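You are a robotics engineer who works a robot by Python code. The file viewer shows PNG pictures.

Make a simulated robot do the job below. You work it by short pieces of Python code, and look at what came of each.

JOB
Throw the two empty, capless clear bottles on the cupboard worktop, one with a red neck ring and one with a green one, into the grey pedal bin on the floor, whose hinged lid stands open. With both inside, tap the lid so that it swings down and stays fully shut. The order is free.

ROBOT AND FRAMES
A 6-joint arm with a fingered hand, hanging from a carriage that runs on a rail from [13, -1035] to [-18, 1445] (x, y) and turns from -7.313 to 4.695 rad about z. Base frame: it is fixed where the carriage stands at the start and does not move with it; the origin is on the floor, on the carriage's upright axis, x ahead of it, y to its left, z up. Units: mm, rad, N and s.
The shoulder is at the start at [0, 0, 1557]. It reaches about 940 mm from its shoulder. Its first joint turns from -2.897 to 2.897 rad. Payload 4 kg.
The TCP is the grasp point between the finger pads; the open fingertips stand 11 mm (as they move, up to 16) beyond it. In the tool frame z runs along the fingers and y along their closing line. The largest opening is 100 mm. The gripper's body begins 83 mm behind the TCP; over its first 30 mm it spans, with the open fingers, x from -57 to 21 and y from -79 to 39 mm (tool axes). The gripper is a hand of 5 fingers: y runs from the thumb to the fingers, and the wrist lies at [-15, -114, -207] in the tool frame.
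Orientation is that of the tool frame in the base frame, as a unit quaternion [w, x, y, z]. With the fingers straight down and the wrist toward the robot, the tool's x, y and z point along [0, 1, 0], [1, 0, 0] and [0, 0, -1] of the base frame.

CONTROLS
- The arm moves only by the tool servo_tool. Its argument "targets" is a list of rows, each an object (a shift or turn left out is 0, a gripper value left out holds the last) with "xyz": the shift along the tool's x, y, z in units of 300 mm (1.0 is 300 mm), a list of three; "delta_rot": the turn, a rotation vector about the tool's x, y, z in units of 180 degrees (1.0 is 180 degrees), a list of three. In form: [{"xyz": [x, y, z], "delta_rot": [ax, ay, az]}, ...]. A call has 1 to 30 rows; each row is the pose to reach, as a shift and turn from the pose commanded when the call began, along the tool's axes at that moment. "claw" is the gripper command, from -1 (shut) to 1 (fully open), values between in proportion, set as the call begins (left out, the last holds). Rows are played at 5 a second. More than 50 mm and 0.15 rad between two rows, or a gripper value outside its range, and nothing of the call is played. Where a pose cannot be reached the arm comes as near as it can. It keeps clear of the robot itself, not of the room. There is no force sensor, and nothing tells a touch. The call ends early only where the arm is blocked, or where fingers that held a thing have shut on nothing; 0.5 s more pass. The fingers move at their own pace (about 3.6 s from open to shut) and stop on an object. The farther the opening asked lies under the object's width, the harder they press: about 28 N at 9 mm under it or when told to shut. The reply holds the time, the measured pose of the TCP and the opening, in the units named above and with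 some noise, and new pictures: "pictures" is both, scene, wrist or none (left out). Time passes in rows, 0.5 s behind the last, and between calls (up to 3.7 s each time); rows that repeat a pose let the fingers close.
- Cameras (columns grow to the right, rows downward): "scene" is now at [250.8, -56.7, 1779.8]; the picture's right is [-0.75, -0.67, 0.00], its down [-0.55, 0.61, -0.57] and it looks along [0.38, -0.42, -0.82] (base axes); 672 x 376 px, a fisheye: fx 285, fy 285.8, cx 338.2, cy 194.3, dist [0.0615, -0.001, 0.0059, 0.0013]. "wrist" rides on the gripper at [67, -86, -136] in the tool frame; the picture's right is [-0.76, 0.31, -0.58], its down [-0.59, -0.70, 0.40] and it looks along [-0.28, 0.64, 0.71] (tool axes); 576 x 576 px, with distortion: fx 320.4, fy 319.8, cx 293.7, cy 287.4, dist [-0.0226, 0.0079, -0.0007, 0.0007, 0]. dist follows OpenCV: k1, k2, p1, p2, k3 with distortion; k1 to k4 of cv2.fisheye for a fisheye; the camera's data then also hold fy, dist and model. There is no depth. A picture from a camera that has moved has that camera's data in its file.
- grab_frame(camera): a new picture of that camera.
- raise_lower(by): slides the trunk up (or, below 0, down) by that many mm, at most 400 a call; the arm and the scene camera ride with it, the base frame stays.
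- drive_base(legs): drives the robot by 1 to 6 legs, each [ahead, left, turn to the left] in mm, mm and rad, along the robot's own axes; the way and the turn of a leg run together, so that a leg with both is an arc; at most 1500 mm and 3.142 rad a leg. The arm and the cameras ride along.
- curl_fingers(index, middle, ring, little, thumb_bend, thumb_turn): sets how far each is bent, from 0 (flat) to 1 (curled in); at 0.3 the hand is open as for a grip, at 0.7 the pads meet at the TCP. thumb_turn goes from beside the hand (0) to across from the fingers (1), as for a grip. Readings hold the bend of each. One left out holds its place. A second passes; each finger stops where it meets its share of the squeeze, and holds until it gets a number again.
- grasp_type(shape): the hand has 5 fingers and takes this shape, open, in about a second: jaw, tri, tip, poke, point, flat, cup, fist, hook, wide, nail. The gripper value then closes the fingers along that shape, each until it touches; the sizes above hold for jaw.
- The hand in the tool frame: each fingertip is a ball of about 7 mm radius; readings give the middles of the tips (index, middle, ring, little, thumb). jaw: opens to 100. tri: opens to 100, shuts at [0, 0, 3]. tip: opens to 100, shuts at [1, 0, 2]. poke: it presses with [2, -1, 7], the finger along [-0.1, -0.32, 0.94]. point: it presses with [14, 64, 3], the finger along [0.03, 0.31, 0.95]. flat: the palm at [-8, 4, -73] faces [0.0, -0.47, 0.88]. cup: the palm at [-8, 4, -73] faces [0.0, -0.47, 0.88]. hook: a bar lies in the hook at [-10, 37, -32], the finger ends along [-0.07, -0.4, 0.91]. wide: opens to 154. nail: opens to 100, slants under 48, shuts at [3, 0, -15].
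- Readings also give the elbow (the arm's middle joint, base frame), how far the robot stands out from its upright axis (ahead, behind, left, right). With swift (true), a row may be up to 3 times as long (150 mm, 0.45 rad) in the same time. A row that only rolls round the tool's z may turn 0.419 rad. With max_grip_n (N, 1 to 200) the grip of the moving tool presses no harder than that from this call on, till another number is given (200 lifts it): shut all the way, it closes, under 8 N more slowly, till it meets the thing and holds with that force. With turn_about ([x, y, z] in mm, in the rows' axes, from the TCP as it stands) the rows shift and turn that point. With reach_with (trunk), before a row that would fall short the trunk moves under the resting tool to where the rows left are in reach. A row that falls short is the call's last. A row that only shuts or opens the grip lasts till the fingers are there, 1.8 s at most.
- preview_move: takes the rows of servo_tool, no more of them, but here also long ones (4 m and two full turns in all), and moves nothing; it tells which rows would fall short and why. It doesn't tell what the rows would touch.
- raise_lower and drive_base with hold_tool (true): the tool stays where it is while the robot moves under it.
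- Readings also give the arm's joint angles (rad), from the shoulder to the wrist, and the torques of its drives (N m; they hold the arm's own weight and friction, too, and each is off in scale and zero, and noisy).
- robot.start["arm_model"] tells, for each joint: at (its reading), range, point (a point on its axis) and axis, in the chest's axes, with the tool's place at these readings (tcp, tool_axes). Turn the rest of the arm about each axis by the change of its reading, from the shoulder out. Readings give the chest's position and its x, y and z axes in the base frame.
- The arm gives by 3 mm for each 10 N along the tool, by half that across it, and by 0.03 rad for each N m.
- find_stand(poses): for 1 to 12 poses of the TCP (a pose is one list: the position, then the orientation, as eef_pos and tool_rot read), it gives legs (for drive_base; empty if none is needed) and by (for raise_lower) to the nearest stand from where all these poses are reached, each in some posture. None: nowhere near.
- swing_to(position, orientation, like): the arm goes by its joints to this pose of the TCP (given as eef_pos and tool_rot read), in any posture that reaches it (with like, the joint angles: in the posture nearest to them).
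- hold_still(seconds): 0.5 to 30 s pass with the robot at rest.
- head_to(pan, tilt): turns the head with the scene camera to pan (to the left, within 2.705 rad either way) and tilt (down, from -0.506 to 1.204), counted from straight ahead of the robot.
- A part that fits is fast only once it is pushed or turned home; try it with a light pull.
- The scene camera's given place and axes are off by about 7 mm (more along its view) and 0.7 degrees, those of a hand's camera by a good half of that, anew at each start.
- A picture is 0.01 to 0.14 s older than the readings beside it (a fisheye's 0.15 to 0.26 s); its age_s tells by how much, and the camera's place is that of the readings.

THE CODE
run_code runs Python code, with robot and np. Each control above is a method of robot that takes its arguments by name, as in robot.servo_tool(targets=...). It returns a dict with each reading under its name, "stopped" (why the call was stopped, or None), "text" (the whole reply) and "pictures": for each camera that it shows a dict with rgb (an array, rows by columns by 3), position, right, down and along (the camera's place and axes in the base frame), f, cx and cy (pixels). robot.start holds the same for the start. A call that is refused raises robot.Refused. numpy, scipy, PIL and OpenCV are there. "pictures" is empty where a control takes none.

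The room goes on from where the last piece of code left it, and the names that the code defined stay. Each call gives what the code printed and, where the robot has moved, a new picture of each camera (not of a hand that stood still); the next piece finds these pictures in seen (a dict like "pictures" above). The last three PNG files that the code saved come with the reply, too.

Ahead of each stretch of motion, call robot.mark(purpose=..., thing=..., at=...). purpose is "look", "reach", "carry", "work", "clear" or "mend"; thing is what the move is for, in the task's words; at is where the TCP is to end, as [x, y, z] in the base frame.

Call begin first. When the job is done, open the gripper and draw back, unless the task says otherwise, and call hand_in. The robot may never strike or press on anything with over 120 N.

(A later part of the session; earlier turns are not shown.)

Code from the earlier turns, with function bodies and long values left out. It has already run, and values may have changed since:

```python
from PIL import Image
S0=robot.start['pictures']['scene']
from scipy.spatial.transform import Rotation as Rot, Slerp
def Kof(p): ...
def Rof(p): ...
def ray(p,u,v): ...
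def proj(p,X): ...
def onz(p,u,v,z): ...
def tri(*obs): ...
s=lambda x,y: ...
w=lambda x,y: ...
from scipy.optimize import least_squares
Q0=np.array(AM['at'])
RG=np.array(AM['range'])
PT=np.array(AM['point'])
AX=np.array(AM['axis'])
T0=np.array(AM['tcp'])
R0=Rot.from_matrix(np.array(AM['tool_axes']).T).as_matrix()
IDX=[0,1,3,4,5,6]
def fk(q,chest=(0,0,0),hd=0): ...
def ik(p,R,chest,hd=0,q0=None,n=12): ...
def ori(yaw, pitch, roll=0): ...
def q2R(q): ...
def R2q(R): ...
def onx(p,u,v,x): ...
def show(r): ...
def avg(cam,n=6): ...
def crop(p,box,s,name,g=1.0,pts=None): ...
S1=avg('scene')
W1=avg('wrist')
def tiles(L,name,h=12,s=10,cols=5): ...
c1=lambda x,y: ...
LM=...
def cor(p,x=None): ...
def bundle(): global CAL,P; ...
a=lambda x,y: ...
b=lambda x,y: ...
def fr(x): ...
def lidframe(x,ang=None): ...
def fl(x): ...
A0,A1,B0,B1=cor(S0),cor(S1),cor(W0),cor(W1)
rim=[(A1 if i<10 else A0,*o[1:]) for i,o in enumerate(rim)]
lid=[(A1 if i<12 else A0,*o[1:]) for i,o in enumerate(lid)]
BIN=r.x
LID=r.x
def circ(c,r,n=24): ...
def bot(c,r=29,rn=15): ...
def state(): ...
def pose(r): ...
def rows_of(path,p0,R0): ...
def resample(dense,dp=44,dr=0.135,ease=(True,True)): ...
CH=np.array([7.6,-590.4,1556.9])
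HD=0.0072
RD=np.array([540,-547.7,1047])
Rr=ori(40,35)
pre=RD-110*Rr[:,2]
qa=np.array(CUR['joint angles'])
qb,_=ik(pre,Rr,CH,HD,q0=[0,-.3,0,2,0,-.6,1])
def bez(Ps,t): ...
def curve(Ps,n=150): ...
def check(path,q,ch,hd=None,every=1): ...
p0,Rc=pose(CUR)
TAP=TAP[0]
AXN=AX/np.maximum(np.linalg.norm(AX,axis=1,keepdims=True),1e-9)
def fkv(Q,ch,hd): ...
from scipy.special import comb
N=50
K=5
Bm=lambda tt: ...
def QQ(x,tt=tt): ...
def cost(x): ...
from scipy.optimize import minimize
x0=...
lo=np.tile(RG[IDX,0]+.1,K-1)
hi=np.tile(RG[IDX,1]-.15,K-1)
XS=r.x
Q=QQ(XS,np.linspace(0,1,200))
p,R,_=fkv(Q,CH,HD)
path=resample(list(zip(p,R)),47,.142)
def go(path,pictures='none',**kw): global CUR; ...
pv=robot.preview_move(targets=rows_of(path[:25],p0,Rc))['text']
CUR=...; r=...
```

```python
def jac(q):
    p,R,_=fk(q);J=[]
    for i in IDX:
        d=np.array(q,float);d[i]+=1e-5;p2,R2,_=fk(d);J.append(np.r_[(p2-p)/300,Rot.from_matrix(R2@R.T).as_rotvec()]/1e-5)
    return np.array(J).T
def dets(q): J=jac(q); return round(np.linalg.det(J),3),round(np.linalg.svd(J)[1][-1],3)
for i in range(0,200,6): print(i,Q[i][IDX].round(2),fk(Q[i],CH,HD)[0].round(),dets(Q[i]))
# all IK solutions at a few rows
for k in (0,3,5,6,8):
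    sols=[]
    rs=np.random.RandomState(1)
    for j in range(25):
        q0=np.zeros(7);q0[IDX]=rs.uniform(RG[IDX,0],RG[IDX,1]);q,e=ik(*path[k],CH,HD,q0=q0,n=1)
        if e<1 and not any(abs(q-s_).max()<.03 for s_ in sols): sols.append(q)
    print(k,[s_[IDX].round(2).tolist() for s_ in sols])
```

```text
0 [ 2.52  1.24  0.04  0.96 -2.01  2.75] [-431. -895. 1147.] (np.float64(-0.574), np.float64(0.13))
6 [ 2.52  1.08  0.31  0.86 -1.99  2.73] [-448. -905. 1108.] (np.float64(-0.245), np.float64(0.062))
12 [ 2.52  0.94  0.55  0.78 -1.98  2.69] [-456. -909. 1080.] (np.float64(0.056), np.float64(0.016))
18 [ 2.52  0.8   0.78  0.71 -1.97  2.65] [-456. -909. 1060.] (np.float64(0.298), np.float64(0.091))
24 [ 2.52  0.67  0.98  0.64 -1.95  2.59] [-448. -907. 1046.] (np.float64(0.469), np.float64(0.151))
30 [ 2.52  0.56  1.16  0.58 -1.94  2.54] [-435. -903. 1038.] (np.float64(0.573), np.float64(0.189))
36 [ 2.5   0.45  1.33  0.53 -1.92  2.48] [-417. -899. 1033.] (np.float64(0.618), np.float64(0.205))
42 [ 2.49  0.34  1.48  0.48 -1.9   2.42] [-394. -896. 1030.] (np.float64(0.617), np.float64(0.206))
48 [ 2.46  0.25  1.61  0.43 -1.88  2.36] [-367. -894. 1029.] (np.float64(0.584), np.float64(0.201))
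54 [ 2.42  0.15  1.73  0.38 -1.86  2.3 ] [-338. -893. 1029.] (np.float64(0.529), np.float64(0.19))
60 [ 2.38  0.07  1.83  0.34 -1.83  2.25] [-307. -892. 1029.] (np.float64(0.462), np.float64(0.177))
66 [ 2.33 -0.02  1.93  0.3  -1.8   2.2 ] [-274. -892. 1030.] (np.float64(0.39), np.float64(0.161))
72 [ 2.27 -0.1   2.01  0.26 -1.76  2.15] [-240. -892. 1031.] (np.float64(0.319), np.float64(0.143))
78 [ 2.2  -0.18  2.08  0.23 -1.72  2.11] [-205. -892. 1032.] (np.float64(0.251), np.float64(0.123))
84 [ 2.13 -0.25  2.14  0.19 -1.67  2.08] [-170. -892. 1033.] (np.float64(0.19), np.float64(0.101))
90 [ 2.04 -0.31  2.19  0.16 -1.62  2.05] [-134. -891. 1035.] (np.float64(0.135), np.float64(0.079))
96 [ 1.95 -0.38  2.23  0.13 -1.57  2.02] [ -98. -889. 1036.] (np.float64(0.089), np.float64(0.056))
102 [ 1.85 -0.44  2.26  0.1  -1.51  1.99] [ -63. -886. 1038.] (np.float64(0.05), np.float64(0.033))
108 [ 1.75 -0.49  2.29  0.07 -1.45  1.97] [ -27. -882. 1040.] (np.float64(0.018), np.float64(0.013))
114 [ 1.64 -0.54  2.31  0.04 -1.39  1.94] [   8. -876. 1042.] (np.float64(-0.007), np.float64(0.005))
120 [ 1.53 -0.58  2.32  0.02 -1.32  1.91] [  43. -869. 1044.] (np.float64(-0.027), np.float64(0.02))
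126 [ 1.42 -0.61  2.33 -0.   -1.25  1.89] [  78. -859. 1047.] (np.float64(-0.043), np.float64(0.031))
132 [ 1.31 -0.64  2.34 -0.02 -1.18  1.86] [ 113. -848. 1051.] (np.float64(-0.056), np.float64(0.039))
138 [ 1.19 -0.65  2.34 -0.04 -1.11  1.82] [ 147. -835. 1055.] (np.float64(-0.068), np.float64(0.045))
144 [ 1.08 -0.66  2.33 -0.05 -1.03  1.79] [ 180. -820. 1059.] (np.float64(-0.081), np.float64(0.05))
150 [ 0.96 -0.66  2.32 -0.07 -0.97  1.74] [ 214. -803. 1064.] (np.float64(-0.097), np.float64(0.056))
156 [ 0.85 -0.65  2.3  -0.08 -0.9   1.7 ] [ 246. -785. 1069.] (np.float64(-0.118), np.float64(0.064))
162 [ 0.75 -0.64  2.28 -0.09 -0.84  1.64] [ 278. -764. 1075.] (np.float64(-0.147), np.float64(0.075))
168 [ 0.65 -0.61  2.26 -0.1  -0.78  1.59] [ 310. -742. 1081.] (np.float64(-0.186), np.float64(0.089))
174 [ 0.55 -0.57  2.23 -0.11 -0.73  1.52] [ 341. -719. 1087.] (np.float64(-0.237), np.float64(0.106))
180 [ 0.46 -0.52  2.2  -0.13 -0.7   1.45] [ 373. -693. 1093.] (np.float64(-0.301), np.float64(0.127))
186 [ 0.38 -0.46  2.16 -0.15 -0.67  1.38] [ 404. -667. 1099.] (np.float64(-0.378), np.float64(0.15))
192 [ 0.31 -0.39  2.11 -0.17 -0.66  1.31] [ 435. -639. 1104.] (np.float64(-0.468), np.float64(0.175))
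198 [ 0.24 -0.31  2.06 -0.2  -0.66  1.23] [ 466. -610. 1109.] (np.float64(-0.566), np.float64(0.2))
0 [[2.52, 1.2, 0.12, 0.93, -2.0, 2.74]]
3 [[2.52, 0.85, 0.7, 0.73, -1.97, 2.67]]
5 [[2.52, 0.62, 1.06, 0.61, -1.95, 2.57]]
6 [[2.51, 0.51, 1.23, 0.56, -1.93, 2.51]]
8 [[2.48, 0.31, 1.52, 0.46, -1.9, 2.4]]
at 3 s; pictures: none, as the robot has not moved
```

```python
def fkv(Q,ch,hd,det=False):
    N=len(Q); R=np.tile(Rot.from_euler('z',hd).as_matrix(),(N,1,1)); t=np.tile(np.array(ch,float),(N,1)); pts=[]; axs=[]
    for i in range(7):
        pts.append(R@PT[i]+t); axs.append(R@AXN[i])
        if i==2: continue
        Ri=Rot.from_rotvec(np.outer(Q[:,i]-Q0[i],AXN[i])).as_matrix()
        t=t+np.einsum('nij,nj->ni',R,PT[i]-Ri@PT[i]); R=R@Ri
    p=R@T0+t
    if det:
        J=np.stack([np.c_[np.cross(axs[i],p-pts[i])/300,axs[i]] for i in IDX],2); return p,R@R0,np.stack(pts,1),np.linalg.det(J)
    return p,R@R0,np.stack(pts,1)
HP=np.array([[0,-62,3],[6,60,0],[-43,55,-20],[67,-86,-136],[-15,-114,-207],[-15,-20,-100]])
def cost(x):
    Q=QQ(x); p,R,pts,D=fkv(Q,CH,HD,True)
    dp=np.diff(p,axis=0)/45; dr=Rot.from_matrix(np.swapaxes(R[:-1],1,2)@R[1:]).as_rotvec()/.14; e=[dp.ravel(),dr.ravel(),(np.diff(Q,axis=0)/.25).ravel()]
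    for h,m in zip(HP,(110,110,110,140,160,150)):
        X=p+R@h; d=np.hypot(X[:,0]-TAP[0],np.maximum(X[:,1]-TAP[1],0)); e.append(np.maximum(m-d,0)/10)
    e.append(np.maximum(1010-p[:,2],0)/15); e.append(np.maximum(90-np.linalg.norm(p[:,:2]-RD[:2],axis=1),0)/5); e.append(np.maximum(D+.22,0)/.03)
    return np.concatenate(e)
res=[]
for x0 in (XS,np.array([[2.7,.7,.5,.9,-1.5,2.6],[2.7,-.1,1.5,.8,-.8,2.2],[1.8,-.6,2.0,.4,-.6,1.8],[.8,-.5,2.1,0,-.6,1.4]]).ravel(),np.array([[2.7,.7,.5,1.3,-1.5,2.6],[2.7,-.1,1.5,1.3,-.8,2.2],[1.8,-.3,1.8,1.3,-.6,1.8],[.8,-.3,2.0,.6,-.6,1.4]]).ravel()):
    r=minimize(lambda x:(cost(x)**2).sum(),np.clip(x0,lo,hi),method='L-BFGS-B',bounds=list(zip(lo,hi)),options={'maxiter':200}); print(r.fun); res.append(r)
XS=min(res,key=lambda r:r.fun).x;Q=QQ(XS,np.linspace(0,1,200)); p,R,pts,D=fkv(Q,CH,HD,True); path=resample(list(zip(p,R)),47,.142)
for i in range(0,200,8): print(i,Q[i][IDX].round(2),p[i].round(),R[i][:,2].round(2),'w',pts[i,5].round(),D[i].round(2))
print(len(path)); print(robot.preview_move(targets=rows_of(path[:28],p0,Rc))['text'])
```

```text
307.9973938681431
54.569562490070716
54.569355963821344
0 [ 2.52  1.24  0.04  0.96 -2.01  2.75] [-431. -895. 1147.] [-0.  0. -1.] w [-545. -911. 1354.] -0.57
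8 [ 2.45  1.09  0.29  1.02 -1.89  2.64] [-445. -926. 1100.] [-0.19 -0.07 -0.98] w [-514. -939. 1326.] -0.38
16 [ 2.4   0.93  0.54  1.07 -1.78  2.53] [-453. -944. 1065.] [-0.34 -0.16 -0.93] w [-482. -949. 1300.] -0.28
24 [ 2.36  0.79  0.77  1.1  -1.69  2.42] [-453. -952. 1042.] [-0.45 -0.26 -0.86] w [-447. -946. 1278.] -0.23
32 [ 2.33  0.64  0.98  1.12 -1.61  2.31] [-445. -953. 1026.] [-0.51 -0.35 -0.78] w [-409. -937. 1259.] -0.22
40 [ 2.28  0.5   1.18  1.11 -1.54  2.21] [-427. -950. 1015.] [-0.55 -0.44 -0.72] w [-368. -923. 1243.] -0.23
48 [ 2.23  0.36  1.36  1.09 -1.47  2.13] [-402. -947. 1010.] [-0.55 -0.52 -0.66] w [-325. -908. 1231.] -0.24
56 [ 2.17  0.23  1.53  1.06 -1.41  2.06] [-370. -944. 1008.] [-0.52 -0.6  -0.61] w [-279. -893. 1221.] -0.25
64 [ 2.1   0.11  1.67  1.02 -1.35  2.  ] [-333. -942. 1010.] [-0.47 -0.68 -0.57] w [-233. -877. 1215.] -0.26
72 [ 2.01 -0.01  1.8   0.96 -1.29  1.96] [-291. -943. 1013.] [-0.39 -0.75 -0.54] w [-188. -862. 1211.] -0.27
80 [ 1.91 -0.12  1.9   0.89 -1.23  1.93] [-246. -945. 1019.] [-0.29 -0.81 -0.52] w [-145. -846. 1209.] -0.27
88 [ 1.8  -0.22  1.99  0.82 -1.17  1.91] [-199. -947. 1025.] [-0.16 -0.85 -0.5 ] w [-105. -830. 1208.] -0.27
96 [ 1.68 -0.32  2.06  0.74 -1.1   1.89] [-148. -950. 1031.] [-0.02 -0.87 -0.49] w [ -68. -813. 1207.] -0.26
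104 [ 1.55 -0.4   2.11  0.66 -1.04  1.87] [ -95. -950. 1037.] [ 0.13 -0.87 -0.48] w [ -35. -796. 1207.] -0.25
112 [ 1.42 -0.46  2.15  0.58 -0.97  1.86] [ -39. -948. 1042.] [ 0.29 -0.83 -0.47] w [  -5. -779. 1206.] -0.24
120 [ 1.28 -0.52  2.17  0.5  -0.9   1.84] [  19. -940. 1047.] [ 0.45 -0.76 -0.46] w [  21. -763. 1204.] -0.23
128 [ 1.15 -0.56  2.18  0.42 -0.84  1.82] [  77. -926. 1050.] [ 0.6  -0.66 -0.46] w [  44. -746. 1201.] -0.22
136 [ 1.02 -0.59  2.18  0.35 -0.77  1.78] [ 134. -906. 1053.] [ 0.72 -0.53 -0.45] w [  65. -731. 1197.] -0.22
144 [ 0.9  -0.6   2.17  0.27 -0.71  1.74] [ 188. -881. 1056.] [ 0.81 -0.38 -0.44] w [  84. -718. 1193.] -0.22
152 [ 0.78 -0.6   2.16  0.2  -0.66  1.68] [ 239. -850. 1060.] [ 0.87 -0.22 -0.44] w [ 103. -706. 1189.] -0.24
160 [ 0.67 -0.58  2.14  0.14 -0.61  1.61] [ 286. -816. 1064.] [ 0.89 -0.06 -0.44] w [ 124. -695. 1186.] -0.27
168 [ 0.57 -0.54  2.12  0.07 -0.58  1.53] [ 330. -780. 1070.] [ 0.89  0.09 -0.45] w [ 146. -685. 1185.] -0.32
176 [ 0.48 -0.5   2.1   0.01 -0.57  1.45] [ 372. -741. 1077.] [ 0.85  0.23 -0.47] w [ 172. -676. 1187.] -0.38
184 [ 0.39 -0.44  2.08 -0.06 -0.58  1.36] [ 410. -699. 1087.] [ 0.8   0.35 -0.5 ] w [ 201. -664. 1192.] -0.46
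192 [ 0.31 -0.36  2.07 -0.13 -0.61  1.28] [ 445. -652. 1099.] [ 0.72  0.45 -0.53] w [ 232. -650. 1203.] -0.53
40
would fall short: row 25 (row 25: joint 4 at its end (1 is at the shoulder); short by 33.0 mm and 5.69 rad; another posture of the arm reaches the last pose; with reach_with the robot looks for a place from which the rows are in reach)
fingertips at the last pose, as now bent (base frame): [[154.0, -921.0, 1034.0], [155.0, -913.0, 1019.0], [150.0, -900.0, 1008.0], [134.0, -880.0, 1008.0], [222.0, -846.0, 1084.0]]
at 3 s; pictures: scene, wrist
```

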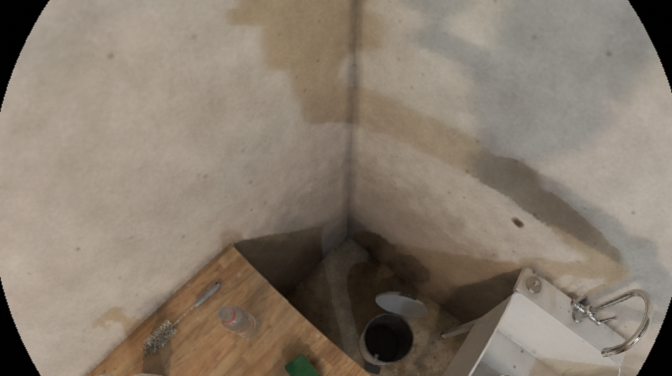

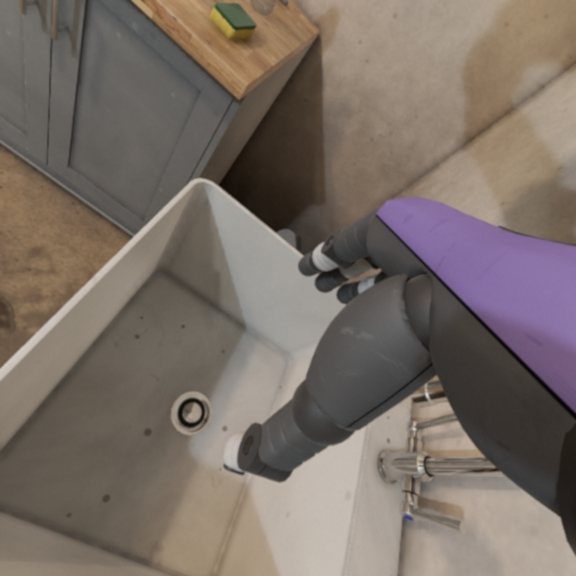

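```python
k=22
pv=robot.preview_move(targets=rows_of(path[:k],p0,Rc))['text']; print(pv)
if pv.startswith('every row'):
    robot.mark(purpose='reach',thing='clear bottle with the red neck ring',at=RD.tolist())
    r=robot.servo_tool(targets=rows_of(path[:k],p0,Rc),pictures='both'); show(r); CUR=r; M2=r['pictures']
    if r['stopped'] is None and np.linalg.norm(np.array(r['eef_pos'])-path[k-1][0])<20:
        r=robot.servo_tool(targets=rows_of(path[k:],*path[k-1])); show(r); CUR=r
    Image.fromarray(M2['wrist']['rgb']).save('a.png'); Image.fromarray(M2['scene']['rgb']).save('b.png')
print(pre,R2q(Rr))
```

```text
every row is in reach
fingertips at the last pose, as now bent (base frame): [[-60.0, -947.0, 1013.0], [-51.0, -940.0, 1000.0], [-44.0, -927.0, 991.0], [-40.0, -901.0, 995.0], [31.0, -949.0, 1081.0]]
{'stopped': None, 'eef_pos': [-12.1, -946.6, 1045.1], 'tool_rot': [-0.089, -0.478, 0.711, -0.507], 'grip_width': 99.9, 'joint angles': [1.328, -0.483, 0.0, 2.157, 0.593, -0.948, 1.836], 'chest position': [7.6, -590.8, 1556.9], 'robot x, y, heading': [8.5, -589.5, 0.008]}
{'stopped': None, 'eef_pos': [472.8, -606.9, 1112.0], 'tool_rot': [-0.158, 0.835, 0.301, 0.434], 'grip_width': 99.9, 'joint angles': [0.234, -0.284, 0.0, 2.056, -0.202, -0.674, 1.22], 'chest position': [7.6, -590.7, 1556.9], 'robot x, y, heading': [8.5, -589.4, 0.008]}
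[ 470.974 -605.619 1110.093] [-0.15792732687907507, 0.8335175344947353, 0.3033755722950362, 0.43390176451508783]
at 12 s; pictures: scene, wrist, a.png, b.png
```

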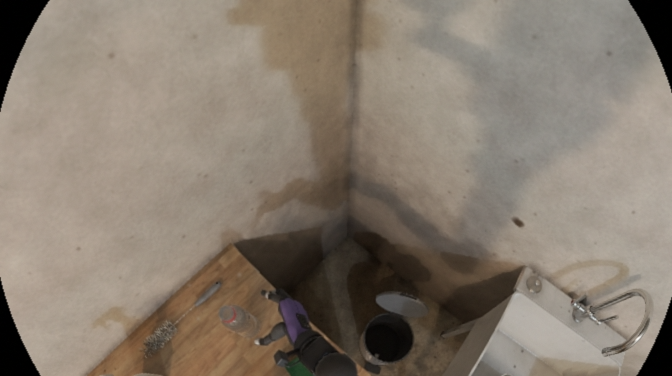

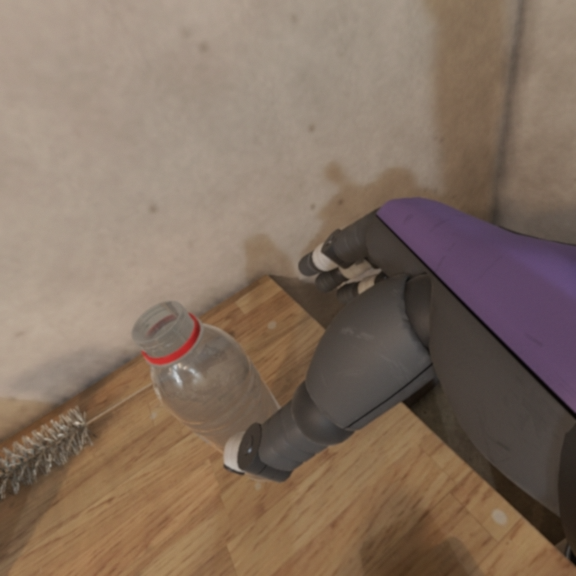

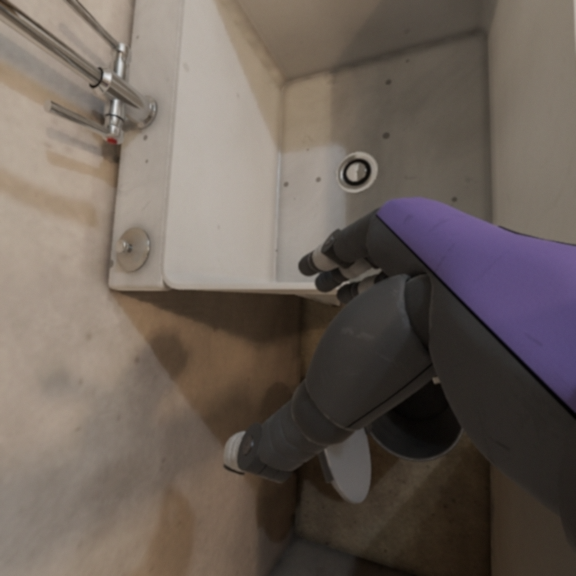

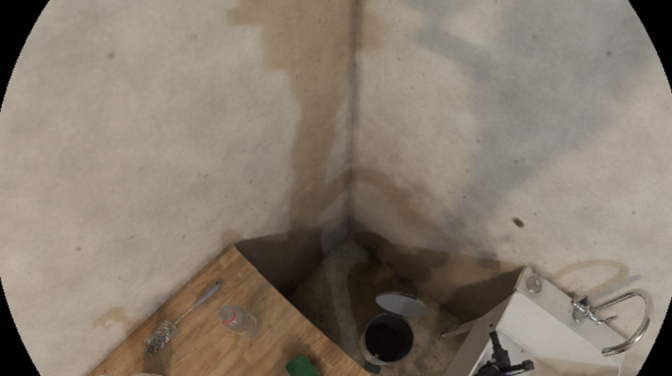

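```python
W3=avg('wrist',4); S3=avg('scene',4); W2=M2['wrist']
def binpts():
    H,u,sd,n=lidframe(LID); th=np.linspace(0,2*np.pi,40)
    return np.vstack([circ(BIN[:3],BIN[3],40),H+u*LID[3]+LID[3]*(np.outer(np.cos(th),u)+np.outer(np.sin(th),sd))])
def bot(c,r=32,rn=17): return np.vstack([circ([*c[:2],z],rr) for z,rr in [(915,r),(1047,r),(1108.7,rn+2.5),(1126,rn)]])
crop(cor(W3),(110,270,330,490),4,'a.png',1,np.vstack([bot(P['rr']),P['cb'],P['wsp']])); crop(cor(W2),(300,340,480,520),5,'b.png',.7,binpts())
p,R=pose(CUR); crop(cor(S3),(210,276,330,376),8,'c.png',.8,np.vstack([p+np.array(CUR['fingertips'])@R.T,P['rt']]))
print(proj(cor(W3),p+np.array(CUR['fingertips'])@R.T),proj(cor(W3),P['wsp2']),proj(cor(W2),P['drain']))
```

```text
[[305.99  271.895]
 [322.161 286.598]
 [344.781 298.955]
 [382.287 303.596]
 [238.592 455.419]] [[487.449 514.506]] [[356.855 177.74 ]]
at 12 s; pictures: a.png, b.png, c.png
```

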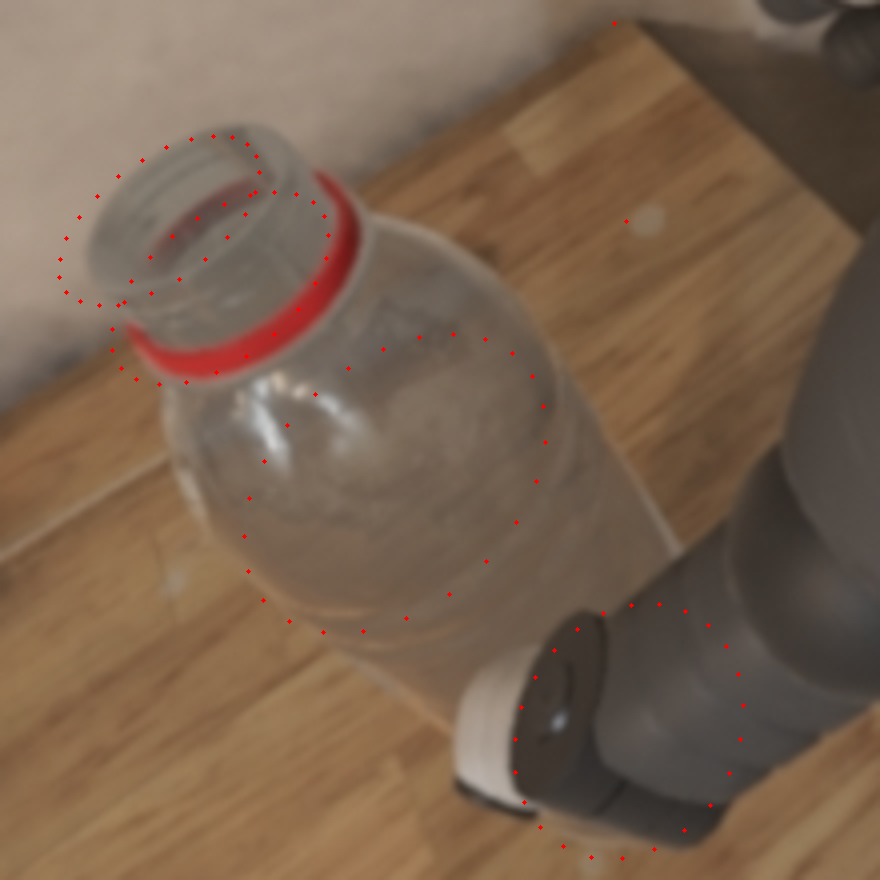

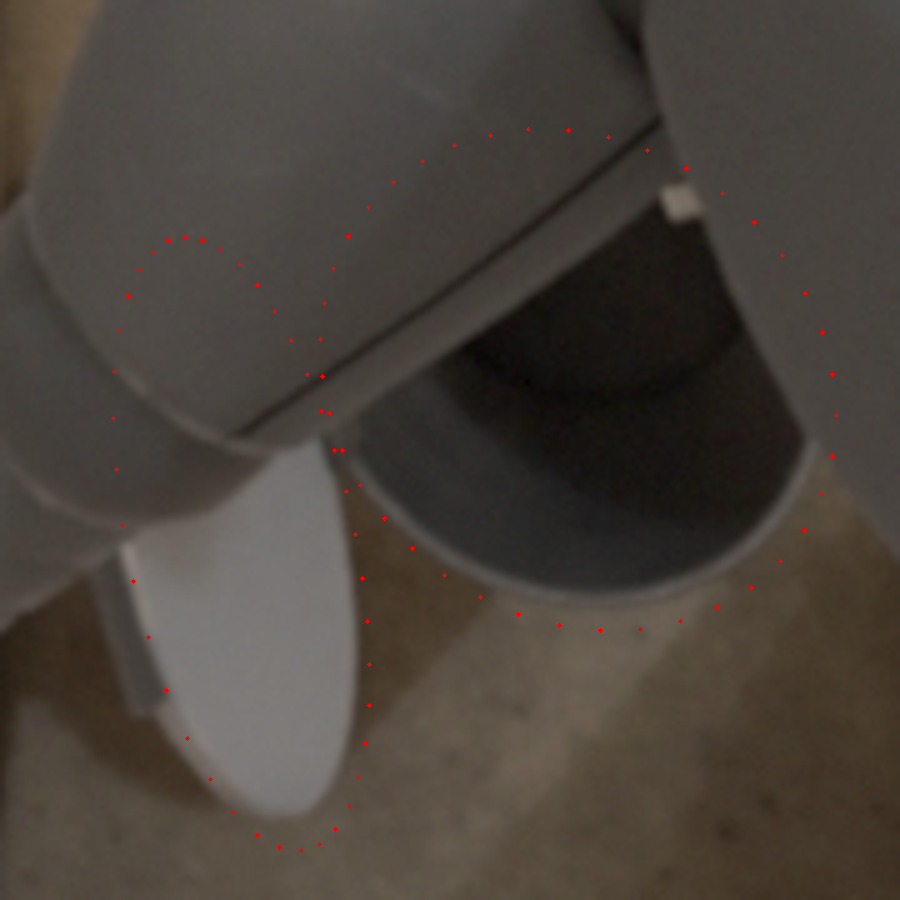

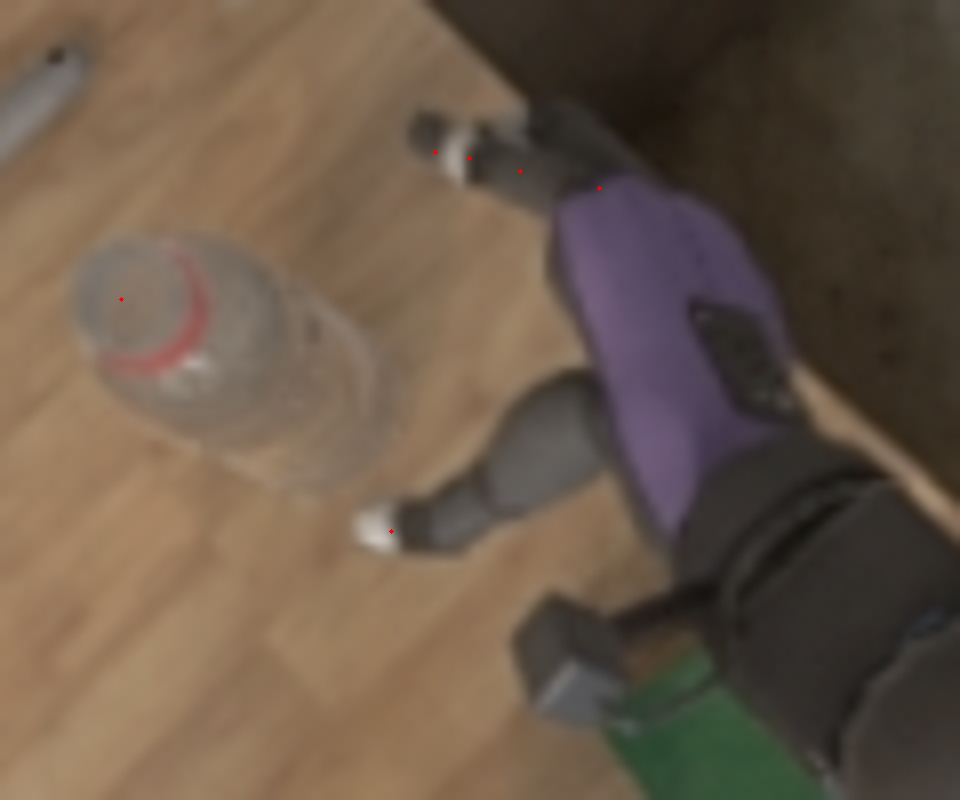

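```python
w3=lambda x,y:(W3,110+x/4-.5,270+y/4-.5)
LM['rr'].append(w3(243,274)); LM['rt'].append(w3(186,213)); LM['cb'].append(w3(634,19)); LM['wsp'].append(w3(647,220)); LM['wsp2'].append((W3,499,516.5)); LM['drain'].append((W2,357,172))
LM['sp_in']=[(W1,147.5,432.3),(W2,386,134.5)]
ft=p+np.array(CUR['fingertips'])@R.T
KN=[(ft[0],S3,210+426/8-.5,276+132/8-.5,.8),(ft[4],S3,210+374/8-.5,276+530/8-.5,1),(ft[0],W3,307.5,267,2),(ft[1],W3,324,283,2),(ft[2],W3,346,295,2)]
def bundle():
    global CAL,P
    ks=list(LM); x0=np.r_[np.zeros(12),np.concatenate([tri(*LM[k])[0] for k in ks])]
    def f(x):
        e=[x[:12]/np.array([4,4,7,.45,.45,.45,2.5,2.5,4,.3,.3,.3])]; cc={}
        for i,k in enumerate(ks):
            X=x[12+3*i:15+3*i]
            for p,u,v in LM[k]:
                if id(p) not in cc: cc[id(p)]=cor(p,x)
                e.append((proj(cc[id(p)],X)[0]-[u,v])/(0.6 if p['model']=='fisheye' else 1.0))
            if k.startswith('leg'): e.append([X[2]/4])
        for X,p,u,v,sg in KN: e.append((proj(cor(p,x),X)[0]-[u,v])/sg)
        return np.concatenate(e)
    r=least_squares(f,x0,loss='soft_l1',x_scale='jac'); CAL=r.x[:12]; P={k:r.x[12+3*i:15+3*i] for i,k in enumerate(ks)}
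    print('cal',CAL)
    for k in ks: print(k,P[k].round(1),[np.round(proj(cor(p),P[k])[0]-[u,v],1).tolist() for p,u,v in LM[k]])
    print([np.round(proj(cor(p),X)[0]-[u,v],1).tolist() for X,p,u,v,_ in KN])
bundle()
A0,A1,B2=cor(S0),cor(S1),cor(W2); w2=lambda x,y:(B2,300+x/5-.5,340+y/5-.5)
rim=[(A1 if i<10 else A0,*o[1:]) for i,o in enumerate(rim[:15])]+[w2(*q) for q in [(365,480),(440,555),(600,600),(740,552),(812,450)]]
lid=[(A1 if i<12 else A0,*o[1:]) for i,o in enumerate(lid[:20])]+[w2(*q) for q in [(130,560),(175,700),(230,785),(290,816),(345,750),(358,650),(335,490)]]
r=least_squares(fr,BIN); BIN=r.x; print('rim',BIN,r.fun)
r=least_squares(fl,LID,diff_step=1e-3); LID=r.x; print('lid',np.degrees(LID[:2]),LID[2:],r.fun); H,u,sd,n=lidframe(LID); print(H,H+2*LID[3]*u)
print('corner',onz(A0,471,232,911),onz(A0,370,372,911))
```

```text
cal [-1.47   5.019  3.882  0.285 -0.243  0.397 -0.136  3.609 -0.869 -0.202  0.13   0.059]
cb [ 804.6 -685.2  908.7] [[-0.0, -0.4], [0.2, 0.1], [-0.0, -0.0], [0.3, 2.9], [-0.9, 0.2]]
sp1 [ 368.6 -607.9  939.7] [[-0.1, 0.0], [0.3, -0.3], [-0.7, -0.5]]
sp2 [ 377.5 -547.1  939.6] [[0.2, -0.1], [0.0, -0.3], [-1.2, -0.0], [-0.0, -0.4]]
sp3 [ 279.3 -595.1  939.4] [[0.0, -0.3], [-0.5, 0.0]]
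sp4 [ 288.9 -534.   941. ] [[-0.2, 0.1], [-0.2, -0.0], [0.8, 0.3]]
drain [ -337.3 -1020.9   548.7] [[0.2, 0.2], [0.1, -0.0], [0.0, 0.3]]
sc [ -73.9 -754.3  856.4] [[-0.0, 0.9], [0.8, -0.0]]
leg1 [-103.8 -779.3    1.2] [[-0.4, -0.0], [-0.0, 0.7]]
leg2 [-604.3 -784.3    0.5] [[-0.0, -0.3], [-0.4, 0.0]]
leg3 [  -73.7 -1190.3     0.7] [[-0.3, 0.3], [0.2, -0.2]]
gr [ 286.6 -399.  1107. ] [[0.0, -0.0], [-0.0, -0.0]]
rr [ 535.4 -549.5 1108.3] [[-0.1, -0.7], [0.3, -0.4], [-0.1, -0.0], [0.2, 0.4]]
rt [ 535.4 -549.5 1124.5] [[-0.1, 0.3], [0.6, -0.4], [-0.2, 0.2], [0.3, -0.1]]
gt [ 287.7 -399.1 1121.9] [[-0.1, 0.2], [0.5, 0.2]]
spot [ 274.4 -333.   909.7] [[-0.1, 0.2], [0.6, 0.2]]
wsp [ 691.5 -633.6  912.9] [[-0.0, 0.0], [0.4, -0.1], [-0.4, -0.0]]
wsp2 [ 375.7 -674.   914.7] [[0.4, -0.0], [0.3, 0.2], [-0.3, -0.1]]
wall [   90.1 -1340.9  1020.9] [[-0.2, -0.1], [0.1, 0.1]]
sp_in [-411.  -961.8  550.1] [[0.0, 0.0], [0.1, 0.0]]
[[-0.8, 1.5], [0.1, -0.8], [-0.1, 0.2], [-0.5, -0.9], [0.2, -0.5]]
rim [ 192.608 -916.004  340.087  119.115] [ 0.253  0.996  1.071 -0.848 -2.703 -1.383 -0.933 -1.445  1.046  2.022  0.238  2.342  2.993 -0.048 -1.564  0.652  1.725 -1.163 -2.046 -1.204]
lid [-69.095  95.212] [121.999 123.553   6.705] [-0.834  0.775  0.46   0.073 -0.051  0.733  0.384 -0.391 -0.397 -0.411 -0.373 -0.613  0.062 -0.512 -0.981 -0.105  0.656  0.228  0.101  0.099  0.165
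 -0.442 -0.283  0.083  0.218 -0.008  1.038  0.335]
[  236.14  -1029.972   346.792] [  244.149 -1050.939   592.876]
corner [ 187.943 -687.886  911.   ] [ 186.944 -106.401  911.   ]
at 12 s; pictures: none, as the robot has not moved
```

```python
def line(p1,R1,n=60):
    p0,R0_=pose(CUR); sl=Slerp([0,1],Rot.from_matrix([R0_,R1])); return [(p0+(np.array(p1)-p0)*t,sl(t).as_matrix()) for t in np.linspace(0,1,n)]
RD=np.r_[P['rr'][:2]+4*np.array([np.cos(np.radians(40)),np.sin(np.radians(40))]),1045]
robot.mark(purpose='reach',thing='clear bottle with the red neck ring',at=RD.tolist())
go(resample(line(RD,Rr),28,.1)); print(RD)
r=robot.servo_tool(targets=[{}],claw=-0.05,max_grip_n=10); CUR=r; print(r['text'])
crop(avg('scene',3),(200,276,320,376),8,'c.png',.8)
```

```text
{'stopped': None, 'eef_pos': [538.2, -546.8, 1046.1], 'tool_rot': [-0.158, 0.831, 0.306, 0.436], 'grip_width': 99.9, 'joint angles': [-0.075, -0.117, 0.0, 1.7, 0.124, -0.483, 1.169], 'chest position': [7.7, -590.7, 1556.9], 'robot x, y, heading': [8.5, -589.4, 0.008]}
[ 538.42  -546.933 1045.   ]
clock: 15.3
eef_pos: [538.0, -547.1, 1046.4]
tool_rot: [-0.158, 0.832, 0.305, 0.436]
grip_width: 57.3
shape: jaw
bend: [0.48, 0.48, 0.49, 0.52, 0.46, 0.99]
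fingertips: [[5.8, 34.7, 4.5], [-11.1, 34.8, 4.1], [-27.7, 34.3, 0.0], [-43.0, 30.7, -12.4], [0.5, -38.2, 2.7]]
joint angles: [-0.077, -0.117, 0.0, 1.702, 0.126, -0.487, 1.171]
joint torques: [-3.58, 8.18, -1.27, 4.64, 0.17, 0.66, 0.02]
elbow: [1.7, -587.2, 1183.8]
joints allow a turn about the tool's z of: [1.047, -1.92]
trunk travel left (down, up): [-589.0, 11.0]
robot x, y, heading: [8.5, -589.4, 0.008]
stands out: [571.0, 94.0, 94.0, 121.0]
chest position: [7.6, -590.8, 1556.9]
chest axes: [[1.0, 0.0072, 0.0], [-0.0072, 1.0, 0.0], [0.0, 0.0, 1.0]]
head pan, tilt: [-0.841, 0.97]
at 15 s; pictures: scene, wrist, c.png
```

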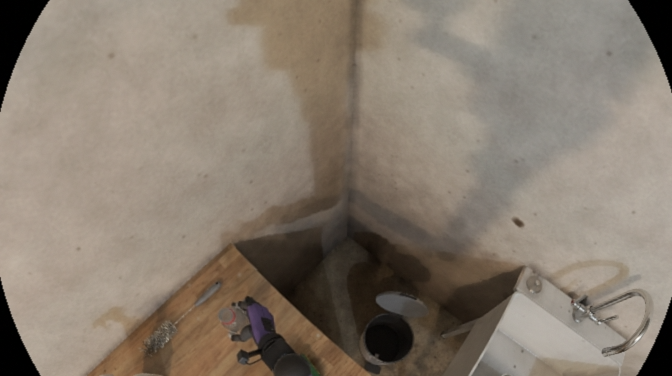

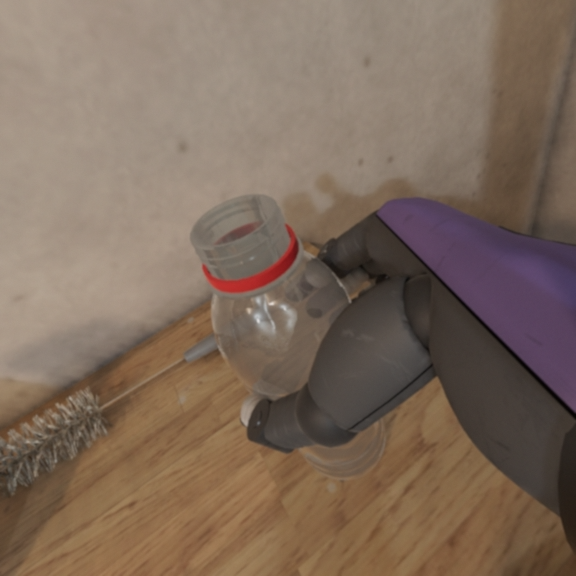

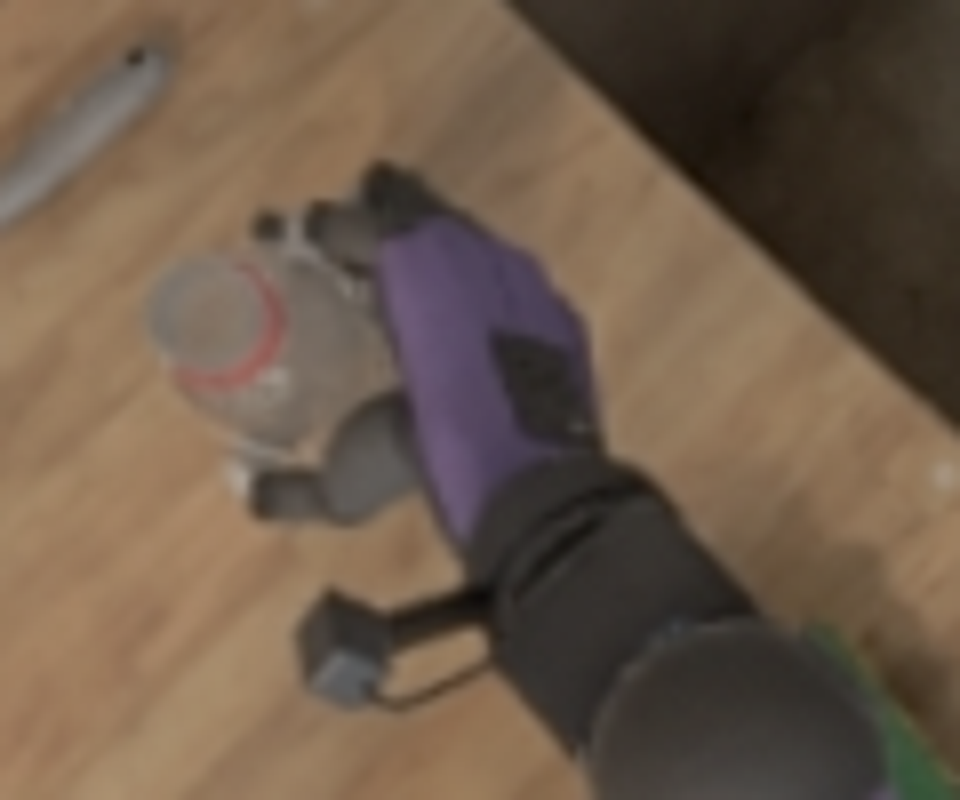

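```python
def dbox(X,lo_,hi_): return np.linalg.norm(np.maximum(np.maximum(np.array(lo_)-X,X-np.array(hi_)),0),axis=-1)
def body(q,ch,held=False):
    p,R,pts=fk(q,ch,HD); L=[]
    for a_,b_,r_ in [(pts[1],pts[3],55),(pts[3],pts[4],50),(pts[4],pts[5],55),(pts[5],p+R@[-15,-25,-95],45)]:
        L+=[(a_+(b_-a_)*t,r_) for t in np.linspace(0,1,8)]
    L+=[(p+R@h,r_) for h,r_ in [([67,-86,-136],28),([0,-58,3],12),([6,56,0],12),([-43,54,-21],14),([-28,58,0],12),([-45,35,-70],18),([10,35,-70],18)]]
    if held: L+=[(p+R@(np.array([.819,0,-.574])*t),34) for t in (-105,-50,0,50)]
    return np.array([l[0] for l in L]),np.array([l[1] for l in L])
def check(path,q,ch,held=False,extra=None):
    q=np.array(q)
    for i,(p,R) in enumerate(path):
        q2,e=ik(p,R,ch,HD,q0=q,n=1); X,r_=body(q2,ch,held); pts=fk(q2,ch,HD)[2]
        print(i,p.round(),q2[IDX].round(2),'e%.0f dq%.2f det%.2f'%(e,abs(q2-q).max(),dets(q2)[0]),'cup%.0f sink%.0f'%((dbox(X,[187,-688,0],[810,900,912])-r_).min(),(dbox(X,[-660,-1350,0],[-66,-750,858])-r_).min()),'' if extra is None else 'x%.0f'%extra(X,r_),'w',pts[5].round()); q=q2
    return q
gdist=lambda X,r_:(dbox(X,[287,-399,900],[287,-399,1100])-r_-33).min()
p0,Rc=pose(CUR); DROP=np.array([195,-910,405.])
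path=resample(curve([[*p0,40,35],[536,-550,1130,40,35],[470,-720,1120,25,35],[215,-930,1150,-15,35],[*DROP[:2],980,-20,35],[*DROP[:2],DROP[2]+400,-20,35]]),42,.12)
q=check(path,CUR['joint angles'],CH,True,gdist)
print(robot.preview_move(targets=rows_of(path,p0,Rc))['text'])
```

```text
0 [ 537. -550. 1060.] [-0.07 -0.13  1.76  0.13 -0.54  1.16] e0 dq0.06 det-0.94 cup9 sink313 x98 w [ 327. -576. 1166.]
1 [ 529. -566. 1081.] [-0.04 -0.15  1.85  0.13 -0.6   1.15] e0 dq0.09 det-0.85 cup30 sink312 x113 w [ 318. -586. 1188.]
2 [ 510. -597. 1098.] [ 0.02 -0.2   1.94  0.14 -0.64  1.15] e0 dq0.10 det-0.74 cup47 sink311 x135 w [ 299. -605. 1204.]
3 [ 488. -629. 1106.] [ 0.08 -0.26  2.01  0.15 -0.66  1.14] e0 dq0.07 det-0.64 cup55 sink314 x155 w [ 277. -622. 1212.]
4 [ 464. -662. 1110.] [ 0.15 -0.31  2.07  0.15 -0.66  1.14] e0 dq0.07 det-0.56 cup59 sink320 x174 w [ 254. -639. 1217.]
5 [ 439. -693. 1112.] [ 0.23 -0.36  2.11  0.15 -0.65  1.14] e0 dq0.08 det-0.50 cup61 sink329 x192 w [ 231. -654. 1218.]
6 [ 413. -723. 1110.] [ 0.33 -0.41  2.14  0.13 -0.63  1.15] e0 dq0.09 det-0.45 cup66 sink337 x208 w [ 209. -668. 1216.]
7 [ 386. -753. 1106.] [ 0.44 -0.45  2.15  0.09 -0.61  1.16] e0 dq0.11 det-0.41 cup76 sink339 x224 w [ 187. -681. 1213.]
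8 [ 359. -782. 1099.] [ 0.57 -0.49  2.15  0.04 -0.57  1.17] e0 dq0.13 det-0.38 cup91 sink336 x239 w [ 166. -694. 1206.]
9 [ 331. -809. 1089.] [ 0.71 -0.51  2.14 -0.02 -0.53  1.17] e0 dq0.14 det-0.37 cup107 sink323 x251 w [ 147. -705. 1196.]
10 [ 304. -834. 1075.] [ 0.85 -0.53  2.1  -0.08 -0.48  1.17] e0 dq0.14 det-0.37 cup123 sink307 x262 w [ 128. -716. 1181.]
11 [ 277. -857. 1056.] [ 0.98 -0.53  2.04 -0.13 -0.42  1.16] e0 dq0.13 det-0.38 cup140 sink288 x266 w [ 111. -726. 1162.]
12 [ 252. -877. 1031.] [ 1.1  -0.52  1.96 -0.16 -0.35  1.15] e0 dq0.11 det-0.40 cup155 sink265 x263 w [  97. -734. 1137.]
13 [ 231. -892. 1001.] [ 1.18 -0.5   1.85 -0.18 -0.27  1.13] e0 dq0.11 det-0.42 cup159 sink236 x258 w [  85. -739. 1107.]
14 [ 215. -902.  965.] [ 1.24 -0.46  1.72 -0.18 -0.17  1.11] e0 dq0.13 det-0.43 cup141 sink202 x254 w [  76. -742. 1071.]
15 [ 205. -908.  927.] [ 1.27 -0.42  1.56 -0.18 -0.06  1.09] e0 dq0.16 det-0.43 cup122 sink168 x250 w [  71. -743. 1033.]
16 [ 199. -910.  887.] [ 1.28 -0.36  1.38 -0.17  0.07  1.07] e0 dq0.18 det-0.40 cup99 sink136 x249 w [  68. -743.  994.]
17 [ 196. -910.  847.] [ 1.29 -0.28  1.16 -0.17  0.2   1.05] e0 dq0.22 det-0.34 cup83 sink109 x249 w [  67. -742.  953.]
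18 [ 195. -910.  819.] [ 1.29 -0.2   0.97 -0.18  0.31  1.03] e0 dq0.19 det-0.27 cup77 sink94 x252 w [  67. -742.  925.]
19 [ 195. -910.  805.] [ 1.29 -0.16  0.86 -0.19  0.38  1.01] e0 dq0.11 det-0.23 cup77 sink88 x255 w [  67. -742.  911.]
every row is in reach
fingertips at the last pose, as now bent (base frame): [[188.0, -944.0, 807.0], [179.0, -941.0, 793.0], [167.0, -935.0, 781.0], [151.0, -926.0, 776.0], [210.0, -873.0, 803.0]]
at 15 s; pictures: scene, wrist
```

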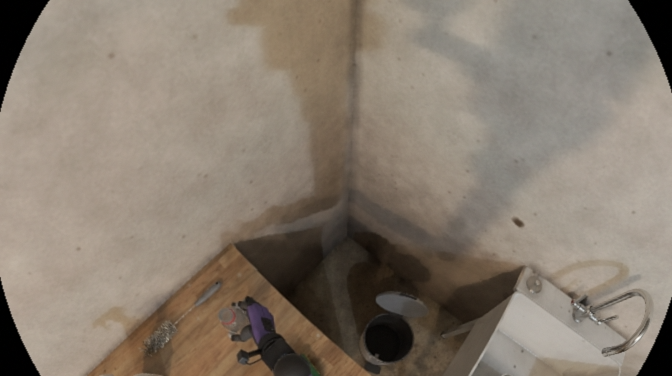

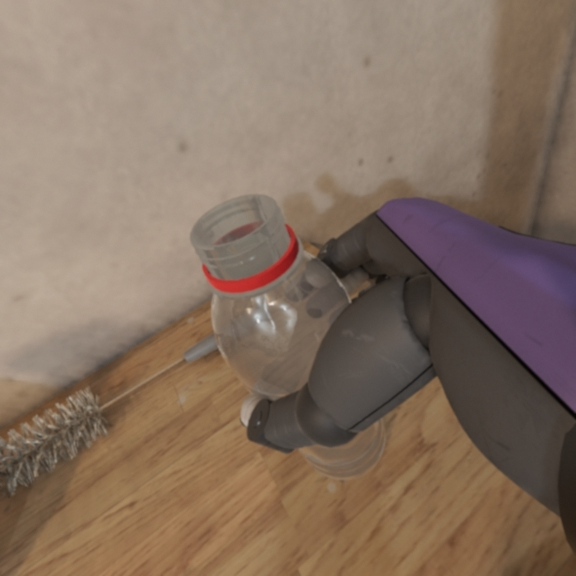

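```python
robot.mark(purpose='carry',thing='clear bottle with the red neck ring',at=DROP.tolist())
r=go(path)
S4=avg('scene',3); crop(cor(S4),(330,276,450,376),8,'c.png',.7,binpts())
```

```text
{'stopped': None, 'eef_pos': [194.7, -906.3, 806.2], 'tool_rot': [0.08, 0.874, -0.154, 0.454], 'grip_width': 54.6, 'joint angles': [1.278, -0.171, 0.0, 0.887, -0.169, 0.367, 1.028], 'chest position': [7.6, -590.7, 1556.9], 'robot x, y, heading': [8.5, -589.4, 0.008]}
at 20 s; pictures: scene, wrist, c.png
```

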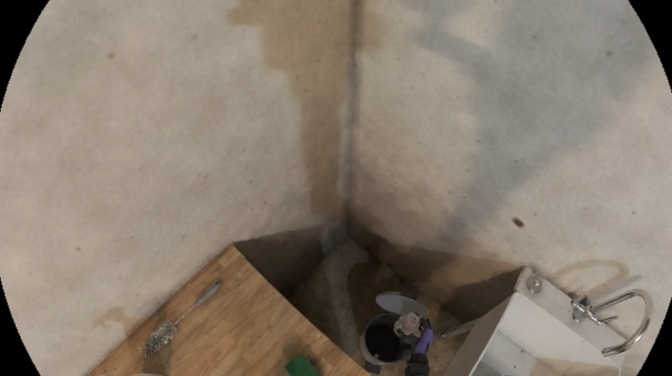

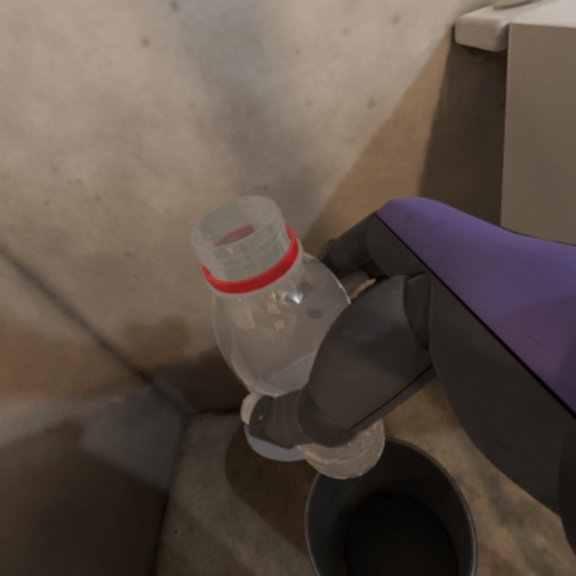

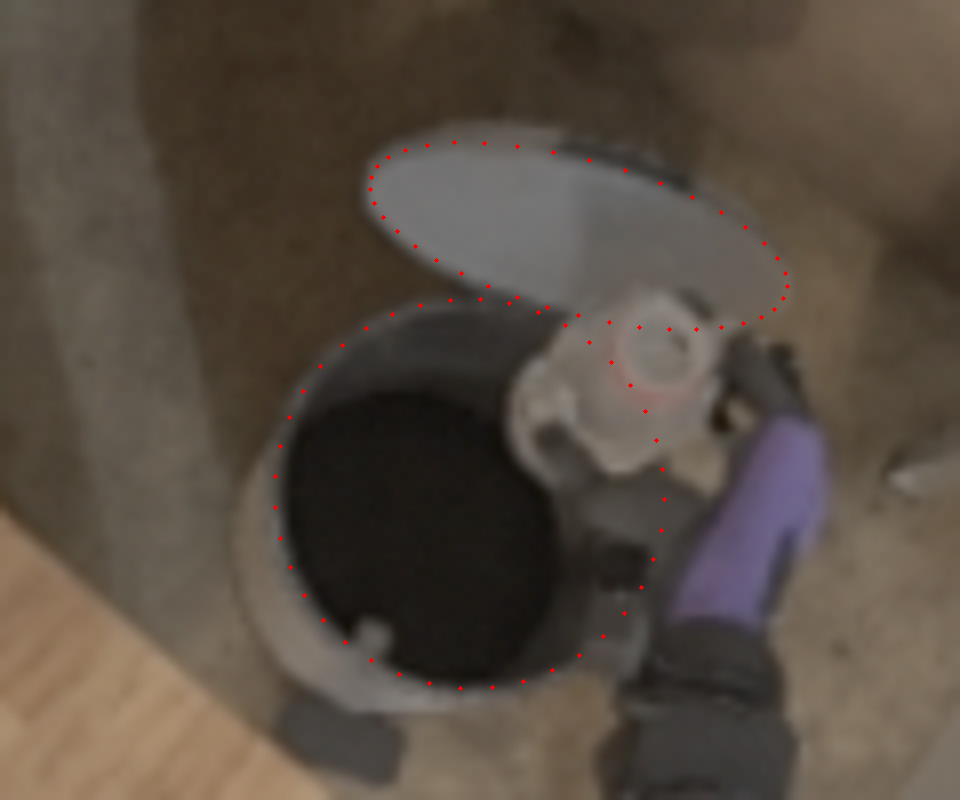

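```python
W4=avg('wrist',3); crop(cor(W4),(220,376,500,576),4,'b.png',.7,binpts())
robot.mark(purpose='carry',thing='clear bottle with the red neck ring',at=DROP.tolist())
r=robot.raise_lower(by=-400); CUR=r; show(r)
S5=avg('scene',3); crop(cor(S5),(330,240,470,376),7,'c.png',.7,binpts())
```

```text
{'stopped': None, 'eef_pos': [195.1, -908.3, 407.3], 'tool_rot': [0.08, 0.874, -0.155, 0.453], 'grip_width': 54.6, 'joint angles': [1.278, -0.175, 0.0, 0.895, -0.168, 0.36, 1.03], 'chest position': [7.2, -590.9, 1156.8], 'robot x, y, heading': [8.5, -589.4, 0.008]}
at 25 s; pictures: scene, wrist, b.png, c.png
```

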